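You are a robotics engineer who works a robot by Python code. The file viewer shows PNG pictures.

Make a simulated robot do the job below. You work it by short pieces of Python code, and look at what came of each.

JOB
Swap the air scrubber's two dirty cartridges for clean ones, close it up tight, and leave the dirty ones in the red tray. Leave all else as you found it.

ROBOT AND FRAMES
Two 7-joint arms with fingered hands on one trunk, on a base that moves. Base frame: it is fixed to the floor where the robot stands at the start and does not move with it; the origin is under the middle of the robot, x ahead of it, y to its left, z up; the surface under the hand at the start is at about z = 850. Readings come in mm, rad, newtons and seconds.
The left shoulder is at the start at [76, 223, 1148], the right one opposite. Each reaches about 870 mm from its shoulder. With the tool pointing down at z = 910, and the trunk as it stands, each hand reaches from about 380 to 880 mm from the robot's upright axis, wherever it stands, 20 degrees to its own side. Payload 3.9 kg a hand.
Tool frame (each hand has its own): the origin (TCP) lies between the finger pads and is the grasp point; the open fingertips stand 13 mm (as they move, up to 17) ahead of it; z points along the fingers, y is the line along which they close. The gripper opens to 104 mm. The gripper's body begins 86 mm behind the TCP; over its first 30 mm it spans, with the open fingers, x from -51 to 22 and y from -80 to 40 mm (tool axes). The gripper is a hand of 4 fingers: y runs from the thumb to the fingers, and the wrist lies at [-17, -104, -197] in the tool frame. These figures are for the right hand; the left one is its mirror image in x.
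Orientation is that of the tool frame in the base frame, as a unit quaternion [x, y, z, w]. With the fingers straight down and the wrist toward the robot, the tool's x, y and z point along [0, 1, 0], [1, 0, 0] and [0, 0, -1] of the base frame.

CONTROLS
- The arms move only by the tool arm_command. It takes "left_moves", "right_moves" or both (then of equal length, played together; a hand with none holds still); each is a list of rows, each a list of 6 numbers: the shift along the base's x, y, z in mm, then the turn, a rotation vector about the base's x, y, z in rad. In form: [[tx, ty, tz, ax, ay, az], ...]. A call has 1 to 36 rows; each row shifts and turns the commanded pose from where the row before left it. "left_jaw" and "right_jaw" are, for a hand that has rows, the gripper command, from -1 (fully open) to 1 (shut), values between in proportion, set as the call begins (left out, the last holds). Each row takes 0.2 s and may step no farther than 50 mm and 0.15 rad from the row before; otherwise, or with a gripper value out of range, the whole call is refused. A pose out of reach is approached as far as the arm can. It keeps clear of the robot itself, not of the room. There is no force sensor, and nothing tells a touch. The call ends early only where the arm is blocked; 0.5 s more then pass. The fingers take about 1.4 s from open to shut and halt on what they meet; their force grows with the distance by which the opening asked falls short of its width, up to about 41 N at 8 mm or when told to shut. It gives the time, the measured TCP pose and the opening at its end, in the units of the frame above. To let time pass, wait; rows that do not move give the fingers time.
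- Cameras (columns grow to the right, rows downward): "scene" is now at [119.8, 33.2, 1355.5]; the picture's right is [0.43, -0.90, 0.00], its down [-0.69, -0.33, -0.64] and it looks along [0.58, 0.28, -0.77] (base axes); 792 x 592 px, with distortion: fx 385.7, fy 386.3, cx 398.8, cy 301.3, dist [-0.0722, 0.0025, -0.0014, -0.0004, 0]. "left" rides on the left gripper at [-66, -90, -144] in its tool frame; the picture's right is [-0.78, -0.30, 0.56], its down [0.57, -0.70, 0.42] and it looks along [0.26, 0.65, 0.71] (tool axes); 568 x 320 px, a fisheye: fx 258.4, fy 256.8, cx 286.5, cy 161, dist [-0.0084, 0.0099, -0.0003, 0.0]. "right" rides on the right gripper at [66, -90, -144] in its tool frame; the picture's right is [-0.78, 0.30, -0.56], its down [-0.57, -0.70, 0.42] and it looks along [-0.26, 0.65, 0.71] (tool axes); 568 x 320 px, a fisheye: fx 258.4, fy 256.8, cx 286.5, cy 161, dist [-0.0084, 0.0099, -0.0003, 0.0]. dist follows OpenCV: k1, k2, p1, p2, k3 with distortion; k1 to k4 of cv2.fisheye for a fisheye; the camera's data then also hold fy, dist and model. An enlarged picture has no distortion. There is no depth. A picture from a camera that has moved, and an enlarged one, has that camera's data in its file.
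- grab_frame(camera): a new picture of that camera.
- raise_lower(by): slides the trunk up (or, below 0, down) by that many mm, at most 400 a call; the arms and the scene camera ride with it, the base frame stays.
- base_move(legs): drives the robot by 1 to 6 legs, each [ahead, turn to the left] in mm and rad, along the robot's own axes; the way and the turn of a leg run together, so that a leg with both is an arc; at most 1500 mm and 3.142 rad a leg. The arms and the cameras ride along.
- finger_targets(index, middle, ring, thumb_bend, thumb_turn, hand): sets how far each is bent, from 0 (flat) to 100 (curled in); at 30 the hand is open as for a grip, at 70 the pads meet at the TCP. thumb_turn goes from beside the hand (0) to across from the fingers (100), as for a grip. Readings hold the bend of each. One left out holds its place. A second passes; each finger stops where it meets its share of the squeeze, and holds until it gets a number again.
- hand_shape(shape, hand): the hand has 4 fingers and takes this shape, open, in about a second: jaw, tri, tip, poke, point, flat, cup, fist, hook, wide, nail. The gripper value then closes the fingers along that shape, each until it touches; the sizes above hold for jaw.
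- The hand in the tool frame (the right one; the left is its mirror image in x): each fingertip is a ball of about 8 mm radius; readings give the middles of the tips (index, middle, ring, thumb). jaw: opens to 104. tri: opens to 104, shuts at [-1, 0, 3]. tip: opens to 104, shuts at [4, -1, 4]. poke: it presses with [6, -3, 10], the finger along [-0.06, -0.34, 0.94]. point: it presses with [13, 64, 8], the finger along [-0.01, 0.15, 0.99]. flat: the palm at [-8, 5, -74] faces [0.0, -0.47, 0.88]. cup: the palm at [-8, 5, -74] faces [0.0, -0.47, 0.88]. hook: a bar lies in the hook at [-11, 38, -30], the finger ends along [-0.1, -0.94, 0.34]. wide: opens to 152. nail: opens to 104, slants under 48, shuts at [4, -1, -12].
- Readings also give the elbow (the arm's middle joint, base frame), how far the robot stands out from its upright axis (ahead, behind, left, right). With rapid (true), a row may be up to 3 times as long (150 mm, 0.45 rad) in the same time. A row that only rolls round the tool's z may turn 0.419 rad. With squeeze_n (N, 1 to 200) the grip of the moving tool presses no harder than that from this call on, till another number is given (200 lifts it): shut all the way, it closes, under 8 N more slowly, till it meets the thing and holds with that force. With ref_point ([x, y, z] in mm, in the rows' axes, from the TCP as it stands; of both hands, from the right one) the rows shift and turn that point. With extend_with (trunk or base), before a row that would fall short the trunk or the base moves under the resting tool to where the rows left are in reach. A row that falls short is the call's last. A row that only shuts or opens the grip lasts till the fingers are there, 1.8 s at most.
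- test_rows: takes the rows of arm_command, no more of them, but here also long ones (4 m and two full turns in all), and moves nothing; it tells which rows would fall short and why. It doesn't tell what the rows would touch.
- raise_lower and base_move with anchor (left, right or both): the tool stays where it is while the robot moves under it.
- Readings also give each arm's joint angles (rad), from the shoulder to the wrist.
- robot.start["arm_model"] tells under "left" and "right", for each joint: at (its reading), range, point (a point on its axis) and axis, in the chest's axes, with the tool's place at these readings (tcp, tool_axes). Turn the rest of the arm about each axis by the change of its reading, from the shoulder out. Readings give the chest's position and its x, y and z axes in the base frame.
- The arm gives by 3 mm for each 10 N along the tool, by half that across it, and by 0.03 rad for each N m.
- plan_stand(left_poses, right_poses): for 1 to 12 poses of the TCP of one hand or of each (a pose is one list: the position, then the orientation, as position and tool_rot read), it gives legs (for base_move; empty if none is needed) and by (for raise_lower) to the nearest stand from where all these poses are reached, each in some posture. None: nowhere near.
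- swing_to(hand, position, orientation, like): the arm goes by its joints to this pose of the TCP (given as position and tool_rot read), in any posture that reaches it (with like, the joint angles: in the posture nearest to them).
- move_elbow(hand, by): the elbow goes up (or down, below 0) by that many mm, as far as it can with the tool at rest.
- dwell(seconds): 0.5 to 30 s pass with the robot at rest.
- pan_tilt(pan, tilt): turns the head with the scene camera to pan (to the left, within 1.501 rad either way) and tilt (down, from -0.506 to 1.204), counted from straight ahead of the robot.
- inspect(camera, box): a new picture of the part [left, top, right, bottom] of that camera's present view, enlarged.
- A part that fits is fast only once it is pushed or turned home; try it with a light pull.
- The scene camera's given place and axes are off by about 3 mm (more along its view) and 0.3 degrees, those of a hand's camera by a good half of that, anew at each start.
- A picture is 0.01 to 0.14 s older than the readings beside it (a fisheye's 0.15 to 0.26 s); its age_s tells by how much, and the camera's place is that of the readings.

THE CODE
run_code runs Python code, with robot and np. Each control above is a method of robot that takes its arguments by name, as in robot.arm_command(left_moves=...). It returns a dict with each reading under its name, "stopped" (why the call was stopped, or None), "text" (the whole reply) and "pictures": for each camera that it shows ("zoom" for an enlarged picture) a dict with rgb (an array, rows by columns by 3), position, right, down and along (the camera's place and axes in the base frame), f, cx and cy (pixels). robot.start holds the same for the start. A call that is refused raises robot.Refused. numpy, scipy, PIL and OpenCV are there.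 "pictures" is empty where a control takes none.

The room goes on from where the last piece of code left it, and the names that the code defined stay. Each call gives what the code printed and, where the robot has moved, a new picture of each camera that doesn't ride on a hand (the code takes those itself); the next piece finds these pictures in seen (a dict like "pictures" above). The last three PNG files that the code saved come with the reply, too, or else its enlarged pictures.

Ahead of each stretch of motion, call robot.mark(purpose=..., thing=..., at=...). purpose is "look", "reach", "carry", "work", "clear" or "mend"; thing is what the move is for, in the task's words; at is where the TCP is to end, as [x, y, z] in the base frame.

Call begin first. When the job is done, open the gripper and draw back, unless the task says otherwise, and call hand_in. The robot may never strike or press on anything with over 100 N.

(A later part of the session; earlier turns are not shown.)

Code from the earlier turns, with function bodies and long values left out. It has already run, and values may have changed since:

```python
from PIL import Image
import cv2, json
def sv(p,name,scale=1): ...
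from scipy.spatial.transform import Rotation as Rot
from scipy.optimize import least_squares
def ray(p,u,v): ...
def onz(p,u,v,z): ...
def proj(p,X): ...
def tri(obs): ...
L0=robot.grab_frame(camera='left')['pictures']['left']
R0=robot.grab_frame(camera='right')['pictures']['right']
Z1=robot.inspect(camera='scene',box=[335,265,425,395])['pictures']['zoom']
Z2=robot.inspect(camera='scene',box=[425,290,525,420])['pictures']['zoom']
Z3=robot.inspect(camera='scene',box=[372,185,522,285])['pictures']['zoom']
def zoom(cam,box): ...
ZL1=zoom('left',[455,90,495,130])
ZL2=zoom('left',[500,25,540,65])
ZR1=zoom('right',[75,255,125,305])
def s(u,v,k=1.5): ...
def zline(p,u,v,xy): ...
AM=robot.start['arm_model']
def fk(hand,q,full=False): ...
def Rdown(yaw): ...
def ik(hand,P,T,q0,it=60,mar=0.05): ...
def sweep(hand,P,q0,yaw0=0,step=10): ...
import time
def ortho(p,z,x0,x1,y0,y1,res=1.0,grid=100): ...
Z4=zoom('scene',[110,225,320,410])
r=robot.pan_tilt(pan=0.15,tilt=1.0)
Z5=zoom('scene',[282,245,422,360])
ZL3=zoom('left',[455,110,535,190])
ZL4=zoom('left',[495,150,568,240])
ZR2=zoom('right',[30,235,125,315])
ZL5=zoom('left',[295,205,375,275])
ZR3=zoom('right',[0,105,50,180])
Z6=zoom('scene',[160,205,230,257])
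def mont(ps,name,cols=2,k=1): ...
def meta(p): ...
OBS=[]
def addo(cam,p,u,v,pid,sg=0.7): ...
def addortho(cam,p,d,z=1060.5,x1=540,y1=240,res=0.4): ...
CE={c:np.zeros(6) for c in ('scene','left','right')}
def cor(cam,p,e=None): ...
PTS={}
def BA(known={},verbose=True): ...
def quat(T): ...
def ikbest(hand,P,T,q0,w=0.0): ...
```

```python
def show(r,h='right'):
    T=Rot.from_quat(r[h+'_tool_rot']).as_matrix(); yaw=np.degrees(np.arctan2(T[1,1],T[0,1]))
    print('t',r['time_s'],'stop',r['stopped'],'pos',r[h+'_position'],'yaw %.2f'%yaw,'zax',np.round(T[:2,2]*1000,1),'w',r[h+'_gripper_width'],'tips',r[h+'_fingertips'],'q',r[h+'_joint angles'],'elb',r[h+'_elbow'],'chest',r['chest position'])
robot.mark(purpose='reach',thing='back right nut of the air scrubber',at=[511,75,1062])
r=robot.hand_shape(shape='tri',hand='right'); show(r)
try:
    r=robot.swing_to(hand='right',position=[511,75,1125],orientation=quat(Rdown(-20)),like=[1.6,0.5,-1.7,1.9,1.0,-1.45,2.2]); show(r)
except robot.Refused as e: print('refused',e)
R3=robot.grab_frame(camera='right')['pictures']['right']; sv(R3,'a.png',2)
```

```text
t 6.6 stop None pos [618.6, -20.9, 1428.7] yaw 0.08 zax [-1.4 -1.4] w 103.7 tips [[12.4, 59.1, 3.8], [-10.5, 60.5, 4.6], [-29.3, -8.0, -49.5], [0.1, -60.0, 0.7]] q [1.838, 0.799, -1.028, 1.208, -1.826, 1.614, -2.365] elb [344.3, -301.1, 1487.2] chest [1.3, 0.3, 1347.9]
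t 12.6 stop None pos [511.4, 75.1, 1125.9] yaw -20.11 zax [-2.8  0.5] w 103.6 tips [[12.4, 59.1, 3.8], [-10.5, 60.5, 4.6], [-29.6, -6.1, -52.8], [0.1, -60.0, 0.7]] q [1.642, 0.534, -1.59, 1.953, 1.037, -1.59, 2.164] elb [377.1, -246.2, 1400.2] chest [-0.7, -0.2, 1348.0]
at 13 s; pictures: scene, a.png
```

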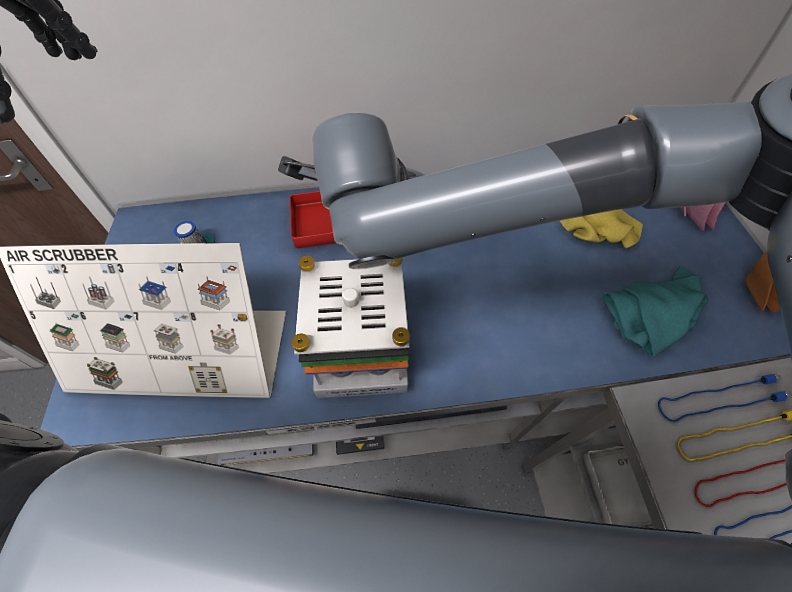

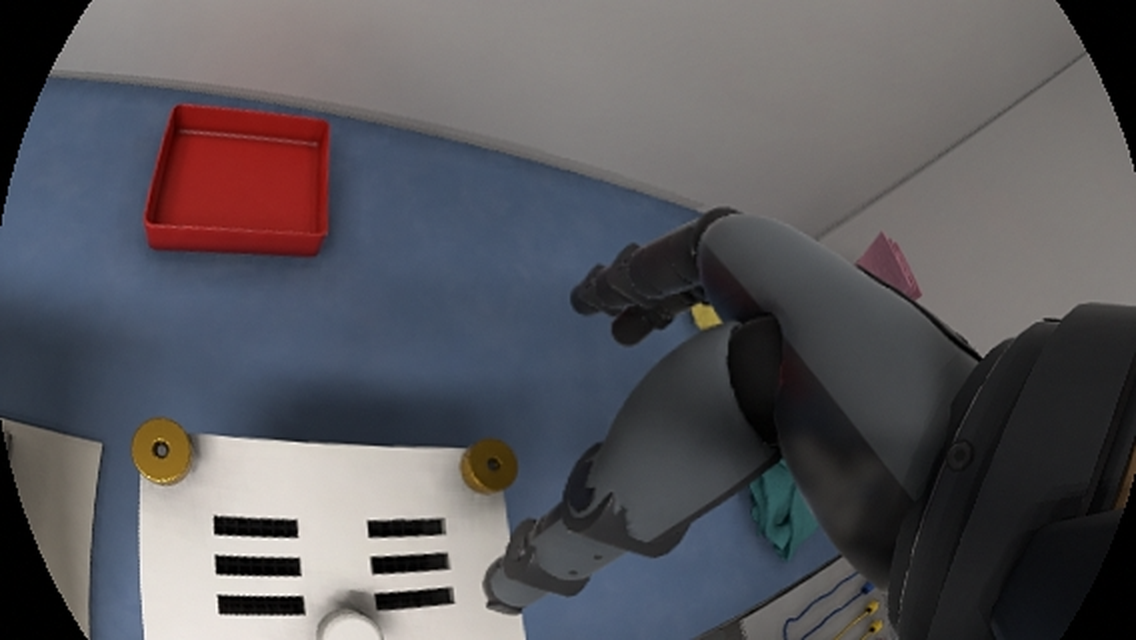

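```python
def sample(p,P):
    uv=proj(p,P.reshape(-1,3)).reshape(P.shape[:-1]+(2,)).astype(np.float32)
    return cv2.remap(np.asarray(p['rgb']).astype(np.float32),uv[...,0],uv[...,1],cv2.INTER_LINEAR,borderValue=0)
def fitcirc(p,X,r0,r1,mode='first',iters=3,thr=0.45,rfix=None,angs=None):
    c=np.array(X[:2],float); z=X[2]
    an=np.radians(np.arange(0,360,4.)) if angs is None else np.radians(angs); rs=np.arange(r0,r1,0.05)
    for it in range(iters):
        P=np.stack([c[0]+np.outer(np.cos(an),rs),c[1]+np.outer(np.sin(an),rs),np.full((len(an),len(rs)),z)],-1)
        I=cv2.GaussianBlur(sample(p,P),(0,0),sigmaX=2.5,sigmaY=0.01)
        g=np.linalg.norm(np.gradient(I,axis=1),axis=2); pts=[]
        for i in range(len(an)):
            gi=g[i]; m=gi.max()
            if m<0.5: continue
            if mode=='max': j=gi.argmax()
            else:
                j=np.argmax(gi>thr*m)
                while j+1<len(gi) and gi[j+1]>=gi[j]: j+=1
            pts.append(P[i,j,:2])
        pts=np.array(pts)
        so=least_squares(lambda x:np.linalg.norm(pts-x[:2],axis=1)-(rfix or x[2]),[c[0],c[1],(r0+r1)/2],loss='cauchy',f_scale=0.15)
        c=so.x[:2]
    return np.r_[c,z],so.x[2],float(np.mean(np.abs(so.fun)<0.3))
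def zoomat(cam,X,half=30,ref=None):
    p=ref or robot.grab_frame(camera=cam)['pictures'][cam]
    X=np.array(X,float); uv=proj(cor(cam,p),X)[0]
    h=max(half/np.linalg.norm(X-p['position'])*p['f'],10); H,W=p['rgb'].shape[:2]
    b=[max(0,uv[0]-h),max(0,uv[1]-h),min(W,uv[0]+h),min(H,uv[1]+h)]
    return zoom(cam,b)
def crop(p,X,half=25,res=0.1,circ=(),grid=0):
    im=ortho(p,X[2],X[0]-half,X[0]+half,X[1]-half,X[1]+half,res,grid)
    for c,rr in circ:
        ce=((X[1]+half-c[1])/res,(X[0]+half-c[0])/res)
        cv2.circle(im,(int(ce[0]*16),int(ce[1]*16)),int(rr/res*16),(0,255,0),1,cv2.LINE_AA,4)
    return im
def nutobs(cam,k,add=True,ref=None,pid=None,X0=None):
    X0=PTS[k] if X0 is None else X0
    z=zoomat(cam,X0,30,ref); pc=cor(cam,z)
    X,rr,fr=fitcirc(pc,X0,9,15); print(cam,k,X,'d',X-X0,'r %.2f inl %.2f'%(rr,fr))
    uv=proj(pc,X)[0]
    if add: addo(cam,z,uv[0],uv[1],pid or k,0.5)
    return crop(pc,X0,20,0.1,[(X,rr)])
ims=[nutobs('right','BR'),nutobs('right','BL'),nutobs('scene','BL'),nutobs('scene','FL'),nutobs('scene','FR'),nutobs('left','FL')]
mont(ims,'a.png',3)
```

```text
right BR [ 509.07   74.65 1061.09] d [-1.96 -0.67  0.  ] r 12.09 inl 0.79
right BL [ 480.75  215.63 1060.38] d [ 0.01 -0.55  0.  ] r 11.71 inl 0.74
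scene BL [ 480.95  216.23 1060.38] d [0.21 0.05 0.  ] r 12.18 inl 0.76
scene FL [ 340.33  185.45 1060.58] d [ 0.44 -0.11  0.  ] r 12.13 inl 0.83
scene FR [ 371.05   44.73 1060.7 ] d [ 0.24 -0.04  0.  ] r 12.15 inl 0.87
left FL [ 339.07  185.33 1060.58] d [-0.83 -0.23  0.  ] r 11.79 inl 0.78
at 13 s; pictures: a.png
```

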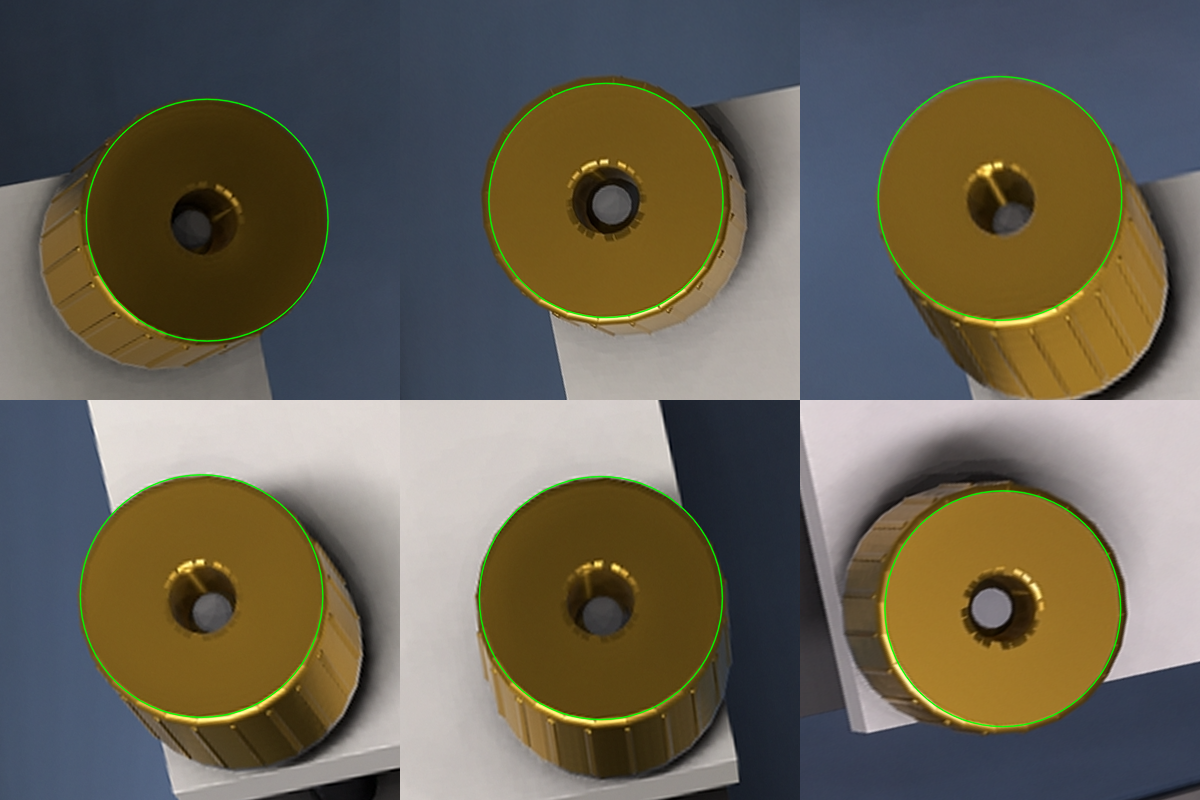

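```python
BA()
CMD={'right':[np.array([511,75,1125.]),Rdown(-20)],'left':None}
def rows_to(P0,T0,wps,lin=40,ang=0.14,roll=0.40):
    rows=[]; P=np.array(P0,float); T=T0
    for w in wps:
        P1=np.array(w[0],float); T1=T if w[1] is None else (Rdown(w[1]) if np.isscalar(w[1]) else w[1])
        l=w[2] if len(w)>2 else lin
        rv=Rot.from_matrix(T1@T.T).as_rotvec(); d=P1-P
        n=max(1,int(np.ceil(np.linalg.norm(d)/l-1e-6)),int(np.ceil(np.linalg.norm(rv)/ang-1e-6)))
        rows+=[list(np.r_[d/n,rv/n])]*n; P=P1; T=T1
    return rows,P,T
rows=[[0,0,-63,0,0,0]]+[[0,0,0,0,0,np.radians(20)]]*11
print(robot.test_rows(right_moves=rows)['text'])
```

```text
scene [-1.36  2.28 -3.94  0.5   2.83  3.23] +- [0.91 1.06 0.91 1.48 1.34 1.35]
left [ 1.19 -0.79  0.06  1.57  0.03 -1.01] +- [0.85 0.81 0.97 1.38 1.34 1.34]
right [-1.31 -1.34 -2.   -1.4  -2.91 -3.3 ] +- [0.77 0.69 0.96 1.55 1.3  1.11]
BL [ 480.29  216.38 1060.49] +- [0.72 0.68 1.1 ]
BR [ 510.28   75.62 1061.21] +- [0.73 0.7  1.01]
C1 [571.59 539.66 925.55] +- [1.53 1.84 3.69]
C2 [635.78 576.28 923.56] +- [1.58 1.83 2.72]
FL [ 339.2   185.56 1061.11] +- [0.68 0.67 1.2 ]
FR [ 370.4    44.99 1060.85] +- [0.74 0.65 1.18]
res [0.5, 0.2, 0.4, 0.1, 0.1, 0.2, 0.1, 0.1, 0.6, 0.4, 0.3, 0.2, 0.4, 0.1, 1.0, 0.3, 0.3, 0.2, 0.1, 0.1, 0.2, 0.5, 0.4, 0.3, 0.0, 0.4, 0.6, 0.2, 1.0, 0.4, 0.1, 0.4, 0.1, 0.5]
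every row is in reach
right fingertips at the last pose, as now bent (base frame): [[460.0, 44.0, 1059.0], [451.0, 65.0, 1058.0], [507.0, 106.0, 1116.0], [567.0, 96.0, 1061.0]]
at 13 s; pictures: scene
```

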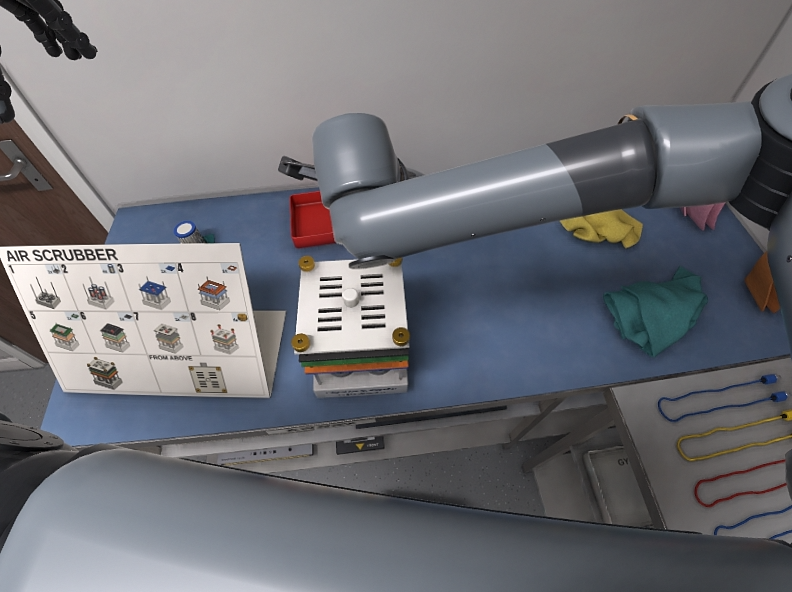

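```python
LAST={}
def jawv(w): return float(np.clip(1-2*w/104.,-1,1))
def go(wps,hand='right',w=None,jaw=None,sq=None,lin=40,ang=0.14,pre=0,post=0,quiet=False):
    P0,T0=CMD[hand]; rows,P,T=rows_to(P0,T0,wps,lin,ang)
    rows=[[0.]*6]*pre+rows+[[0.]*6]*post
    if not rows: rows=[[0.]*6]
    kw={}
    if w is not None: kw[hand+'_jaw']=jawv(w)
    if jaw is not None: kw[hand+'_jaw']=jaw
    if sq is not None: kw['squeeze_n']=sq
    assert len(rows)<=36,len(rows)
    kw[hand+'_moves']=[[float(x) for x in r_] for r_ in rows]
    r=robot.arm_command(**kw); LAST['r']=r
    if r['stopped']:
        print('STOPPED',r['stopped']); CMD[hand]=[np.array(r[hand+'_position']),Rot.from_quat(r[hand+'_tool_rot']).as_matrix()]
    else: CMD[hand]=[P,T]
    if not quiet: show(r,hand)
    return r
def tipsw(r,h='right'):
    T=Rot.from_quat(r[h+'_tool_rot']).as_matrix(); return np.array(r[h+'_fingertips'])@T.T+np.array(r[h+'_position'])
r=go([([510,75.3,1085],-20),([510,75.3,1068],-20,10)],w=42,post=1)
print(r['text']); print(tipsw(r))
p=robot.grab_frame(camera='right')['pictures']['right']; sv(p,'a.png',2)
sv(zoomat('right',PTS['BR'],45,p),'b.png',1.5)
```

```text
t 14.0 stop None pos [510.6, 75.0, 1066.2] yaw -19.95 zax [-2.8  0.5] w 39.5 tips [[8.8, 24.8, 3.0], [-11.6, 26.2, 2.7], [-30.0, -7.3, -55.1], [0.4, -22.8, 1.9]] q [1.562, 0.473, -1.688, 1.899, 0.927, -1.531, 2.215] elb [380.1, -241.8, 1371.6] chest [1.6, 0.7, 1353.7]
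time_s: 14.0
left_position: [438.6, 419.3, 1376.7]
left_tool_rot: [0.707, 0.707, 0.0, 0.0]
left_gripper_width: 103.7
left_shape: jaw
left_bend: [30.0, 30.0, 30.0, 30.0, 98.0]
left_fingertips: [[-11.9, 58.6, 3.9], [10.5, 59.9, 3.9], [36.0, 59.5, 0.4], [0.0, -59.7, 0.9]]
left_joint angles: [0.271, 1.236, 0.62, 2.168, 1.384, -1.93, 0.464]
left_elbow: [142.0, 498.5, 1285.4]
right_position: [510.6, 75.0, 1066.2]
right_tool_rot: [0.819, 0.574, -0.001, -0.001]
right_gripper_width: 39.5
right_shape: tri
right_bend: [57.0, 56.0, 96.0, 56.0, 100.0]
right_fingertips: [[8.8, 24.8, 3.0], [-11.6, 26.2, 2.7], [-30.0, -7.3, -55.1], [0.4, -22.8, 1.9]]
right_joint angles: [1.562, 0.473, -1.688, 1.899, 0.927, -1.531, 2.215]
right_elbow: [380.1, -241.8, 1371.6]
right joints allow a turn about the tool's z of: [1.047, -1.571]
trunk travel left (down, up): [-800.0, 140.0]
robot x, y, heading: [-1.0, 0.4, -0.002]
stands out: [570.0, 235.0, 573.0, 306.0]
chest position: [1.6, 0.7, 1353.7]
chest axes: [[1.0, 0.0, -0.0002], [0.0, 1.0, -0.0002], [0.0002, 0.0002, 1.0]]
head pan, tilt: [0.15, 0.998]
[[ 536.91   74.81 1063.13]
 [ 531.26   55.16 1063.43]
 [ 493.66   49.26 1121.33]
 [ 489.3    83.16 1064.36]]
at 14 s; pictures: scene, a.png, b.png
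```

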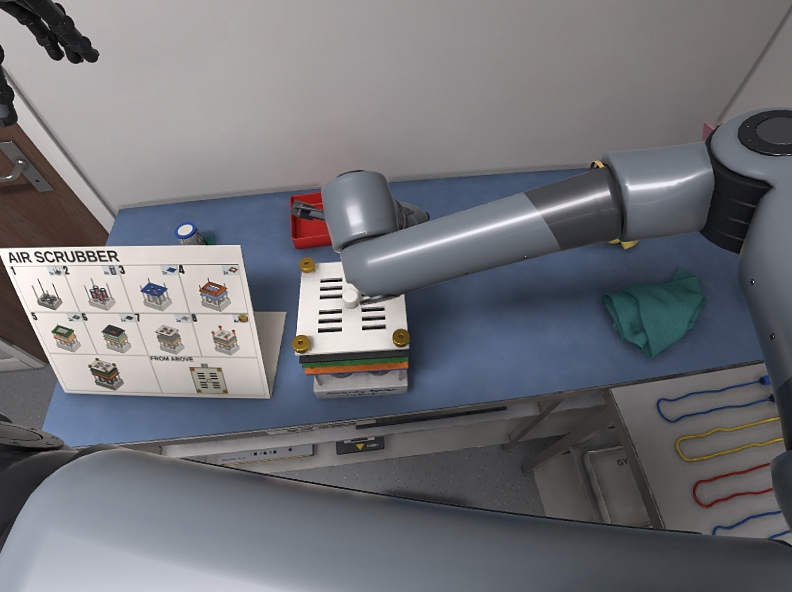

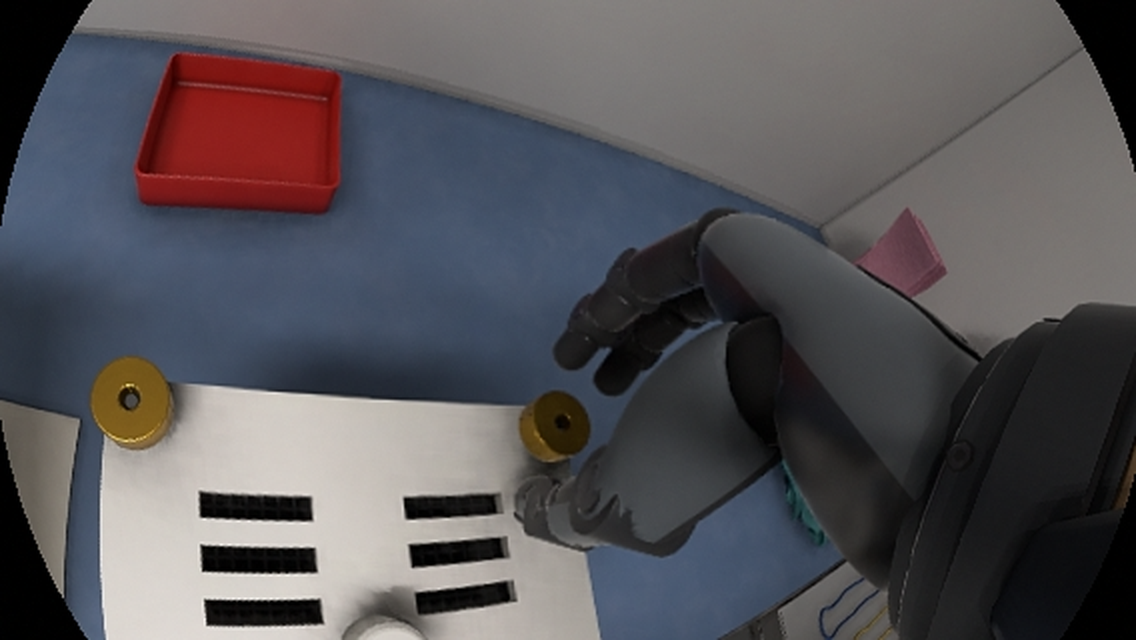

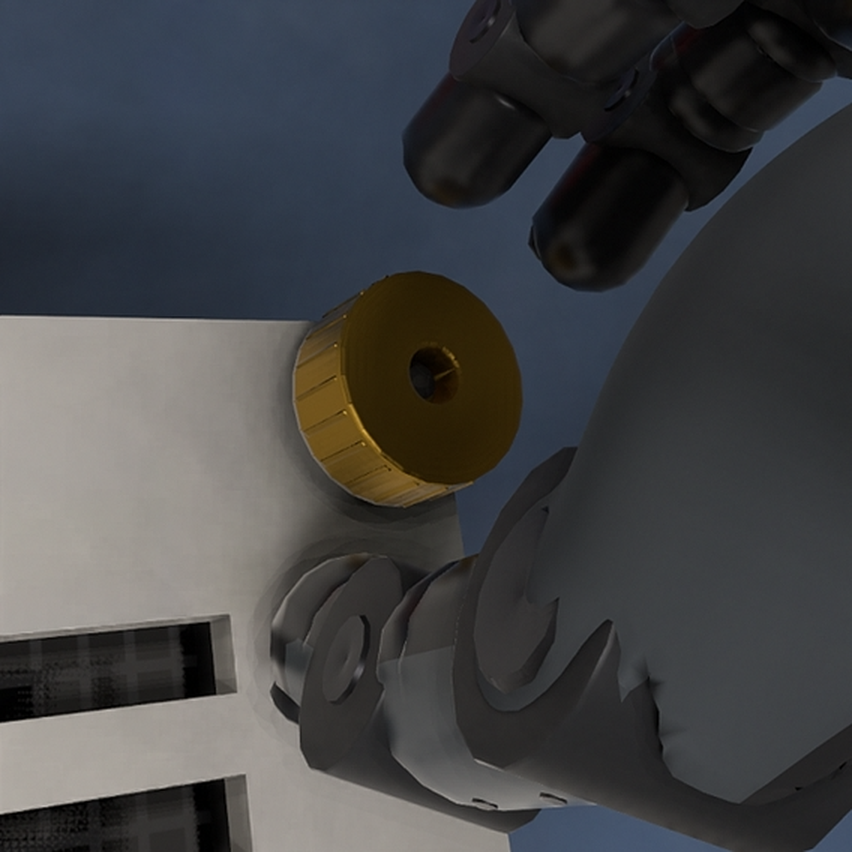

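```python
def overlay(p,spheres=(),circles=(),pts=(),k=1.5,lines=()):
    im=np.asarray(p['rgb']).astype(np.uint8); im=cv2.resize(im,None,fx=k,fy=k,interpolation=cv2.INTER_CUBIC)
    an=np.linspace(0,2*np.pi,60)
    def pl(P,col,closed=True): cv2.polylines(im,[np.round(((proj(p,P)+.5)*k-.5)*16).astype(np.int32)],closed,col,1,cv2.LINE_AA,4)
    for c,rr in spheres:
        d=c-p['position']; d/=np.linalg.norm(d); a=np.cross(d,[0,0,1.]); a/=np.linalg.norm(a); b=np.cross(d,a)
        pl(c+rr*(np.outer(np.cos(an),a)+np.outer(np.sin(an),b)),(255,0,0))
    for c,rr in circles: pl(np.array(c)+rr*np.stack([np.cos(an),np.sin(an),0*an],1),(0,255,0))
    for L in lines: pl(np.array(L,float),(0,255,255),False)
    for c in pts:
        u,v=(proj(p,c)[0]+.5)*k-.5; cv2.drawMarker(im,(int(round(u)),int(round(v))),(255,255,0),0,9)
    return im
ims=[nutobs('right','BR'),nutobs('right','BL')]
z=zoomat('right',PTS['BR'],45,p); tw=tipsw(r)
z2=dict(z); z2['rgb']=(255*(np.asarray(z['rgb'])/255.)**0.6)
mont([overlay(cor('right',z2),[(t,8) for t in tw],[(PTS['BR'],12.5)]),overlay(z2,[(t,8) for t in tw],[(PTS['BR'],12.5)])],'a.png')
T=Rot.from_quat(r['right_tool_rot']).as_matrix(); print((z['position']-r['right_position'])@T, np.array(z['along'])@T)
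```

```text
right BR [ 512.93   75.18 1061.21] d [ 2.66 -0.44  0.  ] r 12.39 inl 0.83
right BL [ 481.95  218.51 1060.49] d [1.65 2.13 0.  ] r 12.00 inl 0.61
[  67.28  -91.24 -145.98] [-0.27  0.65  0.71]
at 14 s; pictures: a.png
```

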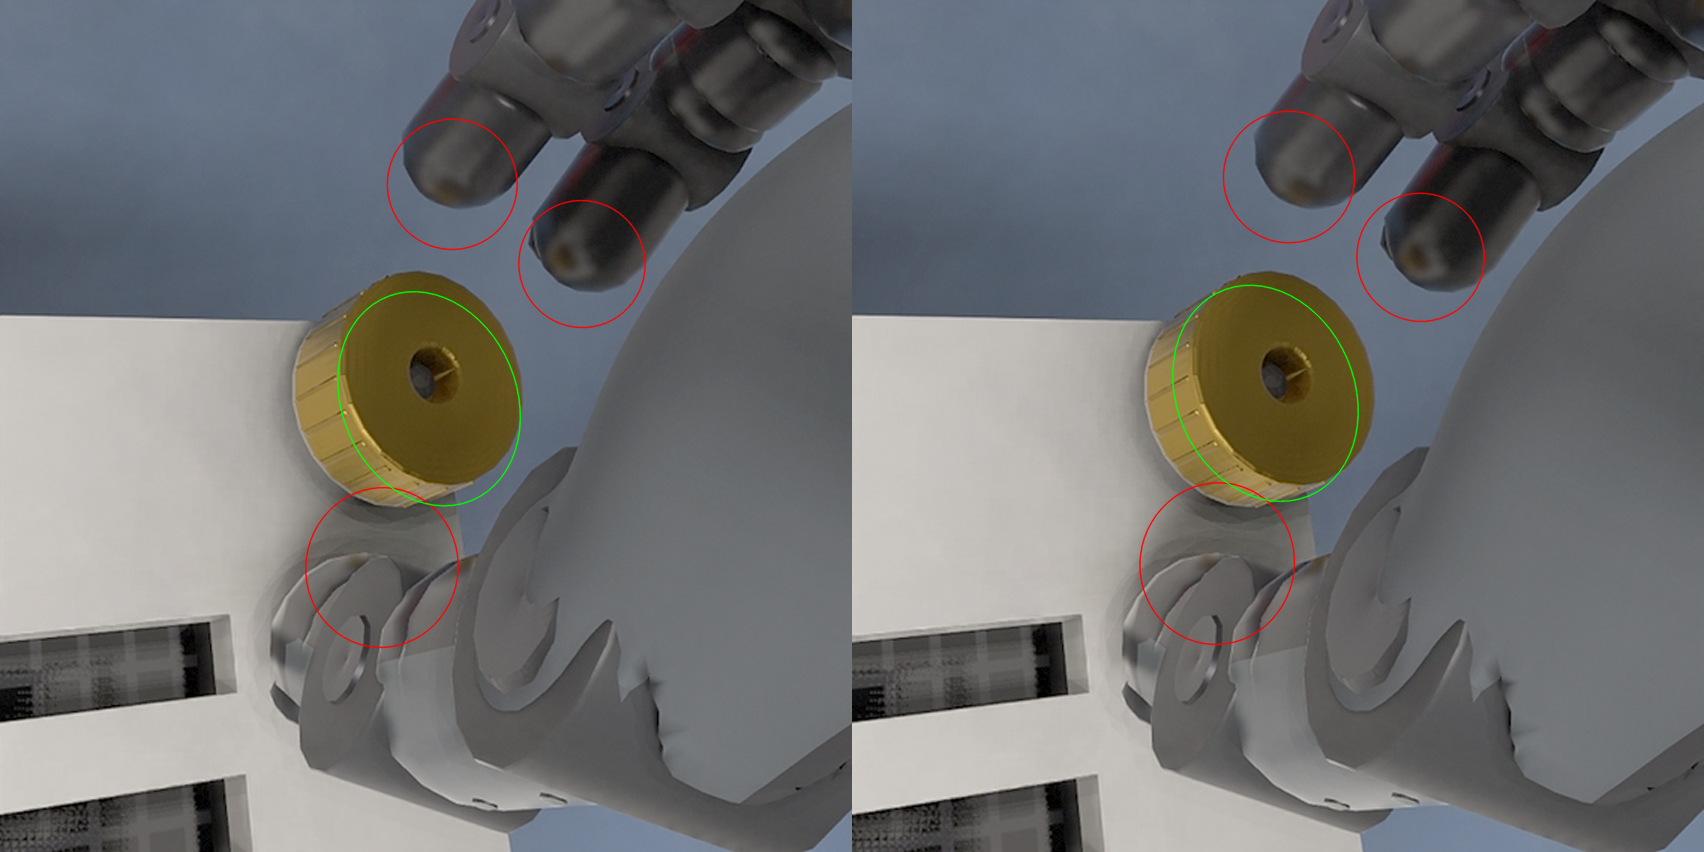

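```python
g=robot.grab_frame(camera='right'); print(g.keys()); print(g['text'])
g=robot.test_rows(right_moves=[[0,0,0,0,0,0]]); print(g.keys()); print(g['text'])
print(meta(p), meta(z))
```

```text
dict_keys(['stopped', 'text', 'taken', 'pictures'])
taken
dict_keys(['stopped', 'text', 'every row is in reach', 'right fingertips at the last pose, as now bent (base frame)', 'pictures'])
every row is in reach
right fingertips at the last pose, as now bent (base frame): [[537.0, 75.0, 1065.0], [531.0, 56.0, 1065.0], [493.0, 49.0, 1123.0], [489.0, 84.0, 1066.0]]
{'position': array([ 448.2,  169.3, 1212.4]), 'right': array([ 0.01, -0.83,  0.56]), 'down': array([-0.86, -0.3 , -0.42]), 'along': array([ 0.52, -0.47, -0.72]), 'f': 258.4, 'cx': 286.5, 'cy': 161.0, 'fy': 256.8, 'dist': array([-0.01,  0.01, -0.  ,  0.  ]), 'model': 'fisheye', 'age_s': 0.256} {'position': array([ 448.2,  169.3, 1212.4]), 'right': array([ 0.01, -0.83,  0.56]), 'down': array([-0.86, -0.3 , -0.42]), 'along': array([ 0.52, -0.47, -0.72]), 'f': 1077.6, 'cx': 310.3, 'cy': 35.2, 'age_s': 0.256}
at 14 s; pictures: scene
```

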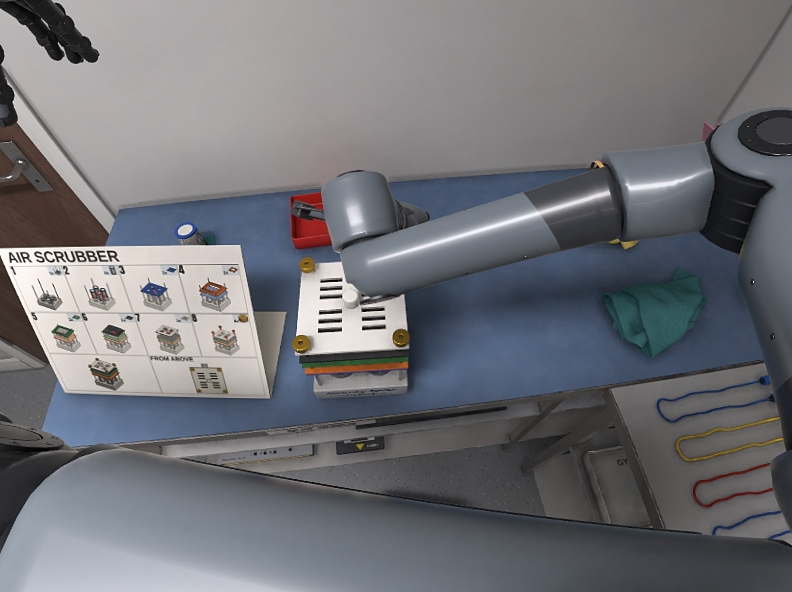

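```python
MOUNT={}
for h,pp in (('right',R0),('left',L0)):
    T=Rot.from_quat(robot.start[h+'_tool_rot']).as_matrix(); P=np.array(robot.start[h+'_position'])
    MOUNT[h]=(T.T@(pp['position']-P), T.T@np.array([pp['right'],pp['down'],pp['along']]).T)
    print(MOUNT[h])
def toolof(h,p):
    A=np.array([p['right'],p['down'],p['along']]).T; T=Rot.from_matrix(A@MOUNT[h][1].T).as_matrix(); return p['position']-T@MOUNT[h][0],T
def yawof(T): return float(np.degrees(np.arctan2(T[1,1],T[0,1])))
r=robot.dwell(seconds=0.5); show(r)
p=robot.grab_frame(camera='right')['pictures']['right']; P,T=toolof('right',p); print(P,yawof(T),T[:2,2]*1000)
z=zoomat('right',PTS['BR'],45,p); tw=np.array(r['right_fingertips'])@T.T+P
z2=dict(z); z2['rgb']=(255*(np.asarray(z['rgb'])/255.)**0.6)
mont([overlay(cor('right',z2),[(t,8) for t in tw],[(PTS['BR'],12.5)]),overlay(z2,[(t,8) for t in tw],[(PTS['BR'],12.5)])],'a.png')
```

```text
(array([  66.62,  -90.81, -144.57]), array([[-0.78, -0.57, -0.27],
       [ 0.29, -0.7 ,  0.65],
       [-0.56,  0.43,  0.71]]))
(array([ -64.5 ,  -90.6 , -143.42]), array([[-0.78,  0.57,  0.26],
       [-0.3 , -0.7 ,  0.65],
       [ 0.55,  0.43,  0.72]]))
t 14.5 stop None pos [510.9, 74.9, 1066.5] yaw -19.95 zax [-2.8  0.5] w 38.9 tips [[9.0, 29.7, 4.2], [-11.3, 28.1, 3.9], [-29.5, -6.4, -54.6], [0.8, -30.5, 2.9]] q [1.562, 0.475, -1.688, 1.899, 0.927, -1.531, 2.215] elb [380.1, -241.8, 1371.6] chest [1.7, 0.7, 1353.6]
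[ 510.47   75.44 1067.85] -19.95209472602759 [-4.52 -1.03]
at 14 s; pictures: scene, a.png
```

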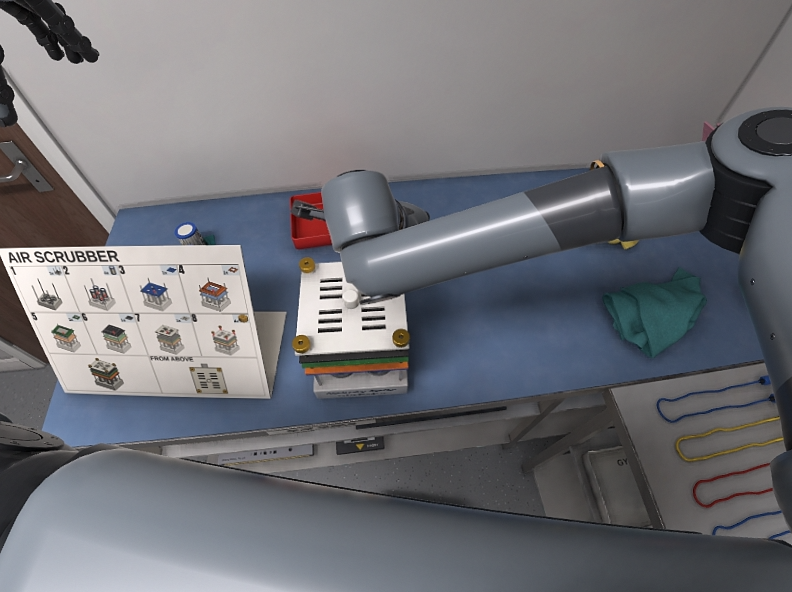

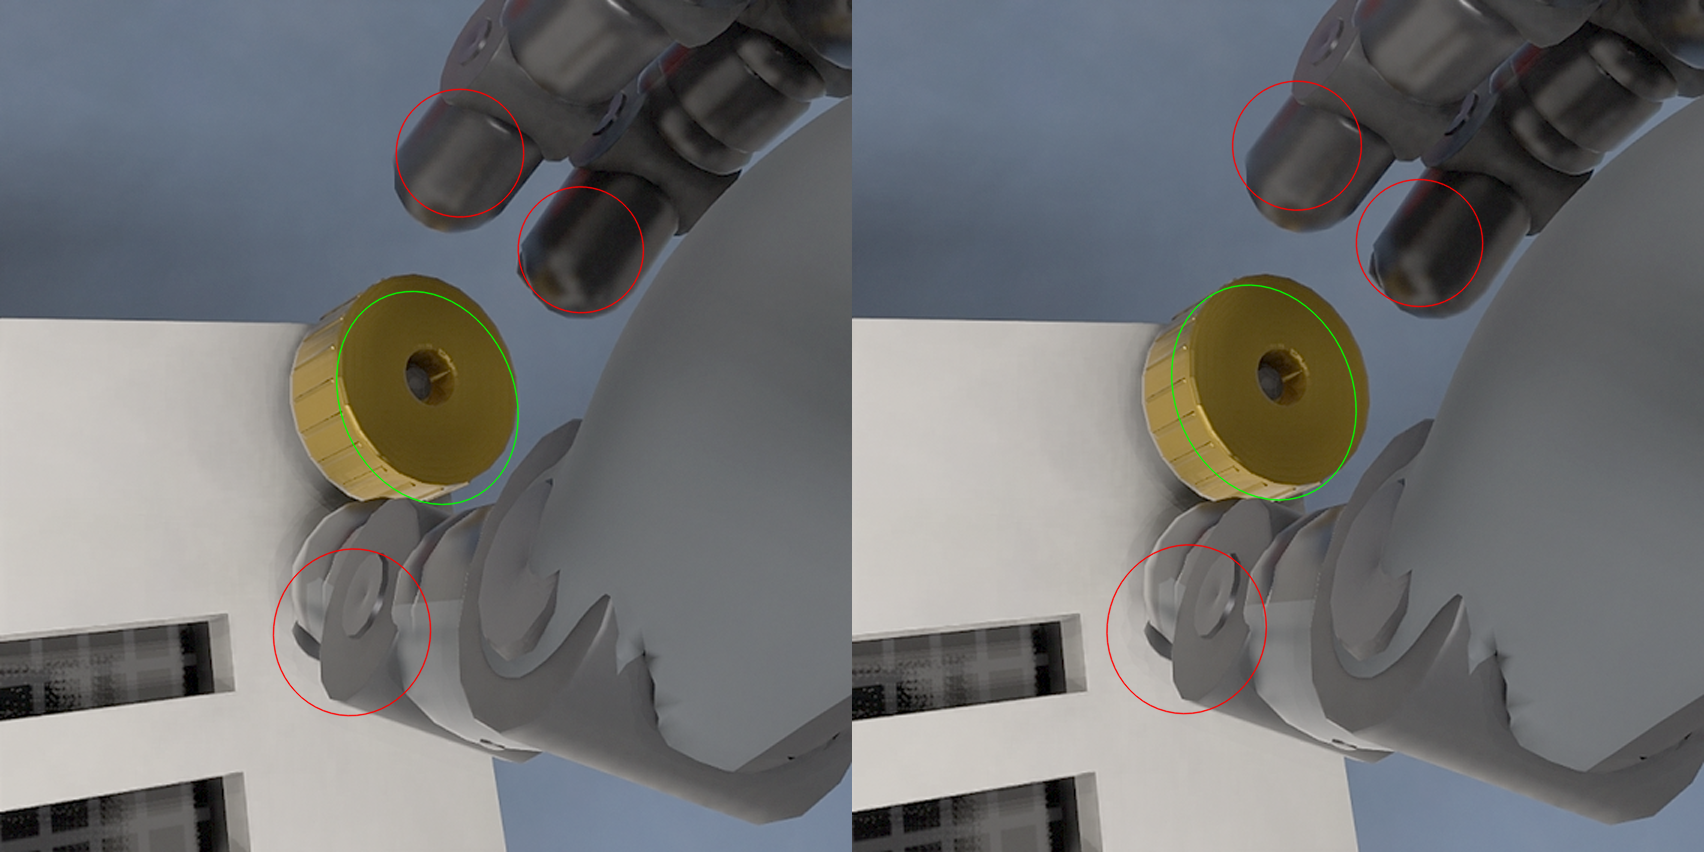

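```python
ims=[]
for i in range(3):
    time.sleep(0.4); z=zoomat('right',PTS['BR'],45,p); ims.append((255*(np.asarray(z['rgb'])/255.)**0.6)); print(z['position'],z['age_s'])
mont(ims,'a.png',3)
print(robot.test_rows(right_moves=[[0,0,0,0,0,0]])['text'])
OBS=OBS[:-2]
ims=[nutobs('right','BR'),nutobs('right','BL')]
BA()
```

```text
[ 448.5  169.2 1212.6] 0.231
[ 448.5  169.2 1212.6] 0.231
[ 448.5  169.2 1212.6] 0.231
every row is in reach
right fingertips at the last pose, as now bent (base frame): [[540.0, 74.0, 1064.0], [533.0, 55.0, 1064.0], [493.0, 49.0, 1122.0], [482.0, 85.0, 1065.0]]
right BR [ 512.45   75.75 1061.21] d [2.18 0.13 0.  ] r 12.48 inl 0.77
right BL [ 481.88  217.79 1060.49] d [1.59 1.41 0.  ] r 11.89 inl 0.63
scene [-1.24  1.91 -4.2   0.89  2.83  3.59] +- [0.9  1.04 0.89 1.47 1.34 1.34]
left [ 0.89 -1.18  0.12  1.98 -0.29 -1.  ] +- [0.84 0.8  0.96 1.37 1.34 1.33]
right [-1.13 -0.61 -1.4  -0.28 -3.17 -1.69] +- [0.75 0.66 0.92 1.5  1.2  1.05]
BL [ 480.9   216.39 1060.85] +- [0.69 0.66 1.07]
BR [ 510.87   75.6  1061.5 ] +- [0.71 0.69 0.97]
C1 [572.38 539.79 925.82] +- [1.52 1.84 3.67]
C2 [636.51 576.33 924.09] +- [1.57 1.82 2.69]
FL [ 339.78  185.65 1061.32] +- [0.67 0.66 1.16]
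FR [ 371.08   44.99 1060.84] +- [0.72 0.64 1.15]
res [0.5, 0.2, 0.4, 0.1, 0.1, 0.3, 0.1, 0.1, 0.6, 0.4, 0.3, 0.3, 0.4, 0.2, 1.0, 0.5, 0.2, 0.2, 0.0, 0.1, 0.2, 0.5, 0.8, 0.3, 0.0, 0.4, 0.6, 0.1, 1.8, 0.6, 0.1, 0.4, 0.1, 0.5, 1.1, 0.9]
at 14 s; pictures: scene, a.png
```

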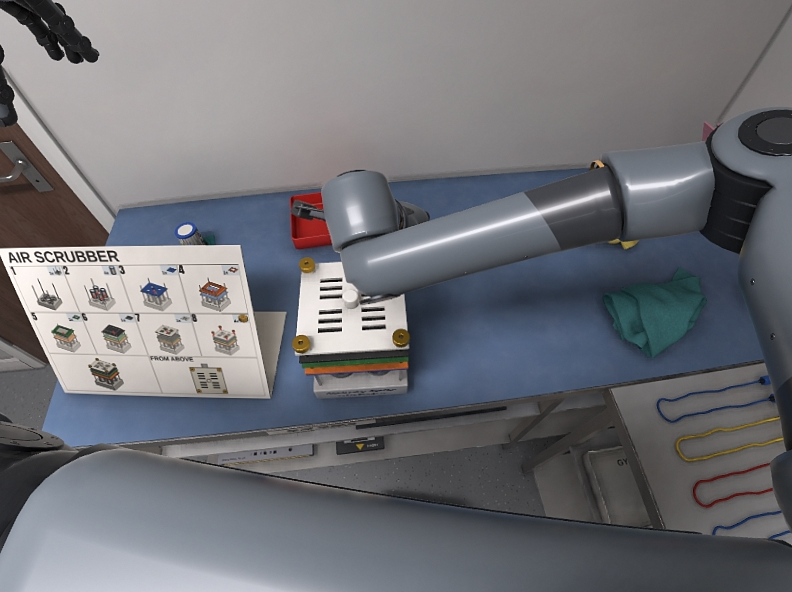

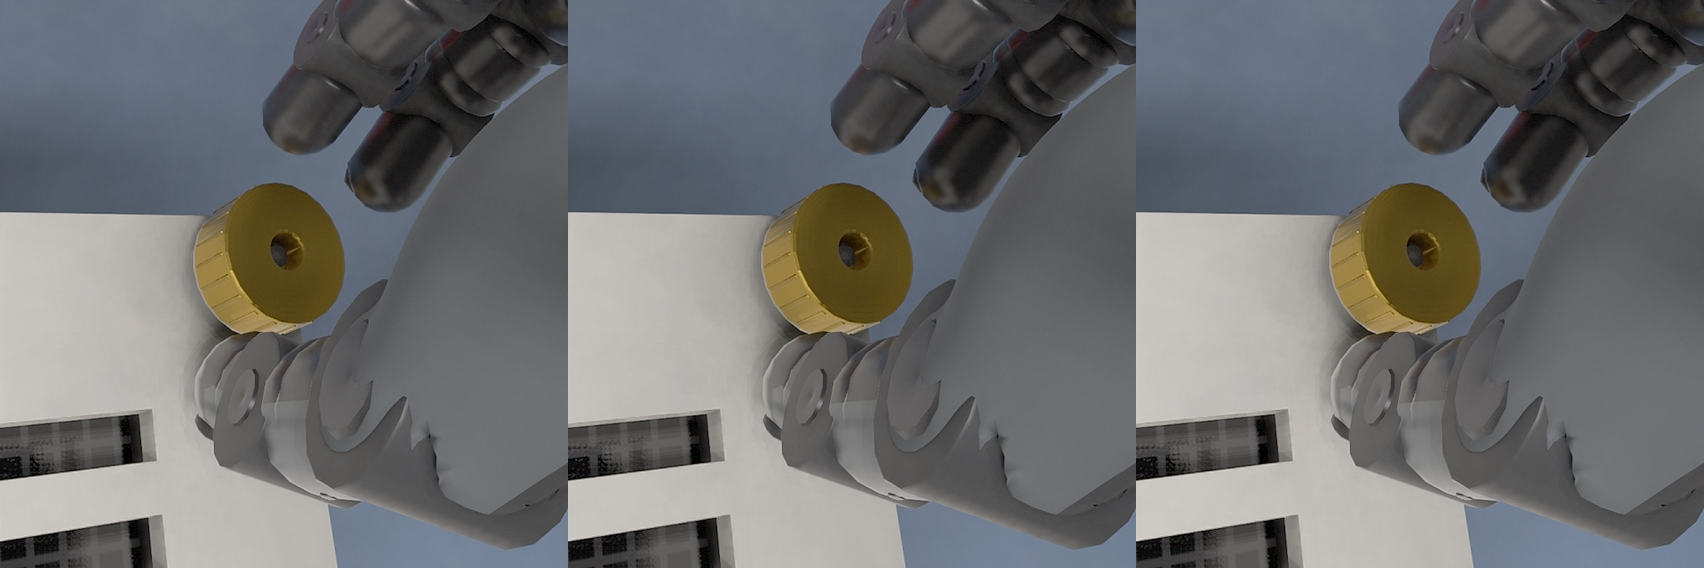

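```python
for i in range(3):
    r=robot.dwell(seconds=0.7); show(r)
p=robot.grab_frame(camera='right')['pictures']['right']; P,T=toolof('right',p); print(P,yawof(T),T[:2,2]*1000)
z=zoomat('right',PTS['BR'],45,p); tw=np.array(r['right_fingertips'])@T.T+P
z2=dict(z); z2['rgb']=(255*(np.asarray(z['rgb'])/255.)**0.6)
mont([overlay(cor('right',z2),[(t,8) for t in tw],[(PTS['BR'],12.5)]),overlay(z2,[(t,8) for t in tw],[(PTS['BR'],12.5)])],'a.png')
ims=[nutobs('right','BR',False),nutobs('right','BL',False)]
```

```text
t 15.2 stop None pos [510.7, 75.0, 1066.5] yaw -19.95 zax [-2.8  0.5] w 40.6 tips [[9.0, 29.7, 4.2], [-11.7, 29.3, 3.6], [-29.5, -6.4, -54.6], [0.8, -30.5, 2.9]] q [1.562, 0.475, -1.688, 1.899, 0.927, -1.531, 2.215] elb [380.1, -241.8, 1371.6] chest [1.6, 0.7, 1353.7]
t 15.9 stop None pos [510.6, 75.0, 1066.6] yaw -19.95 zax [-2.8  0.5] w 40.6 tips [[9.0, 29.7, 4.2], [-11.7, 29.3, 3.6], [-29.5, -6.4, -54.6], [0.8, -30.5, 2.9]] q [1.562, 0.475, -1.688, 1.899, 0.927, -1.531, 2.215] elb [380.1, -241.8, 1371.6] chest [1.5, 0.7, 1353.7]
t 16.6 stop None pos [510.6, 75.0, 1066.6] yaw -19.95 zax [-2.8  0.5] w 40.6 tips [[9.0, 29.7, 4.2], [-11.7, 29.3, 3.6], [-29.5, -6.4, -54.6], [0.8, -30.5, 2.9]] q [1.562, 0.475, -1.688, 1.899, 0.927, -1.531, 2.215] elb [380.1, -241.8, 1371.6] chest [1.5, 0.7, 1353.7]
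[ 510.21   75.55 1067.96] -19.938913512710425 [-4.39 -1.03]
right BR [ 511.62   75.59 1061.5 ] d [ 0.75 -0.01  0.  ] r 12.47 inl 0.76
right BL [ 481.18  217.28 1060.85] d [0.28 0.89 0.  ] r 11.85 inl 0.63
at 17 s; pictures: scene, a.png
```

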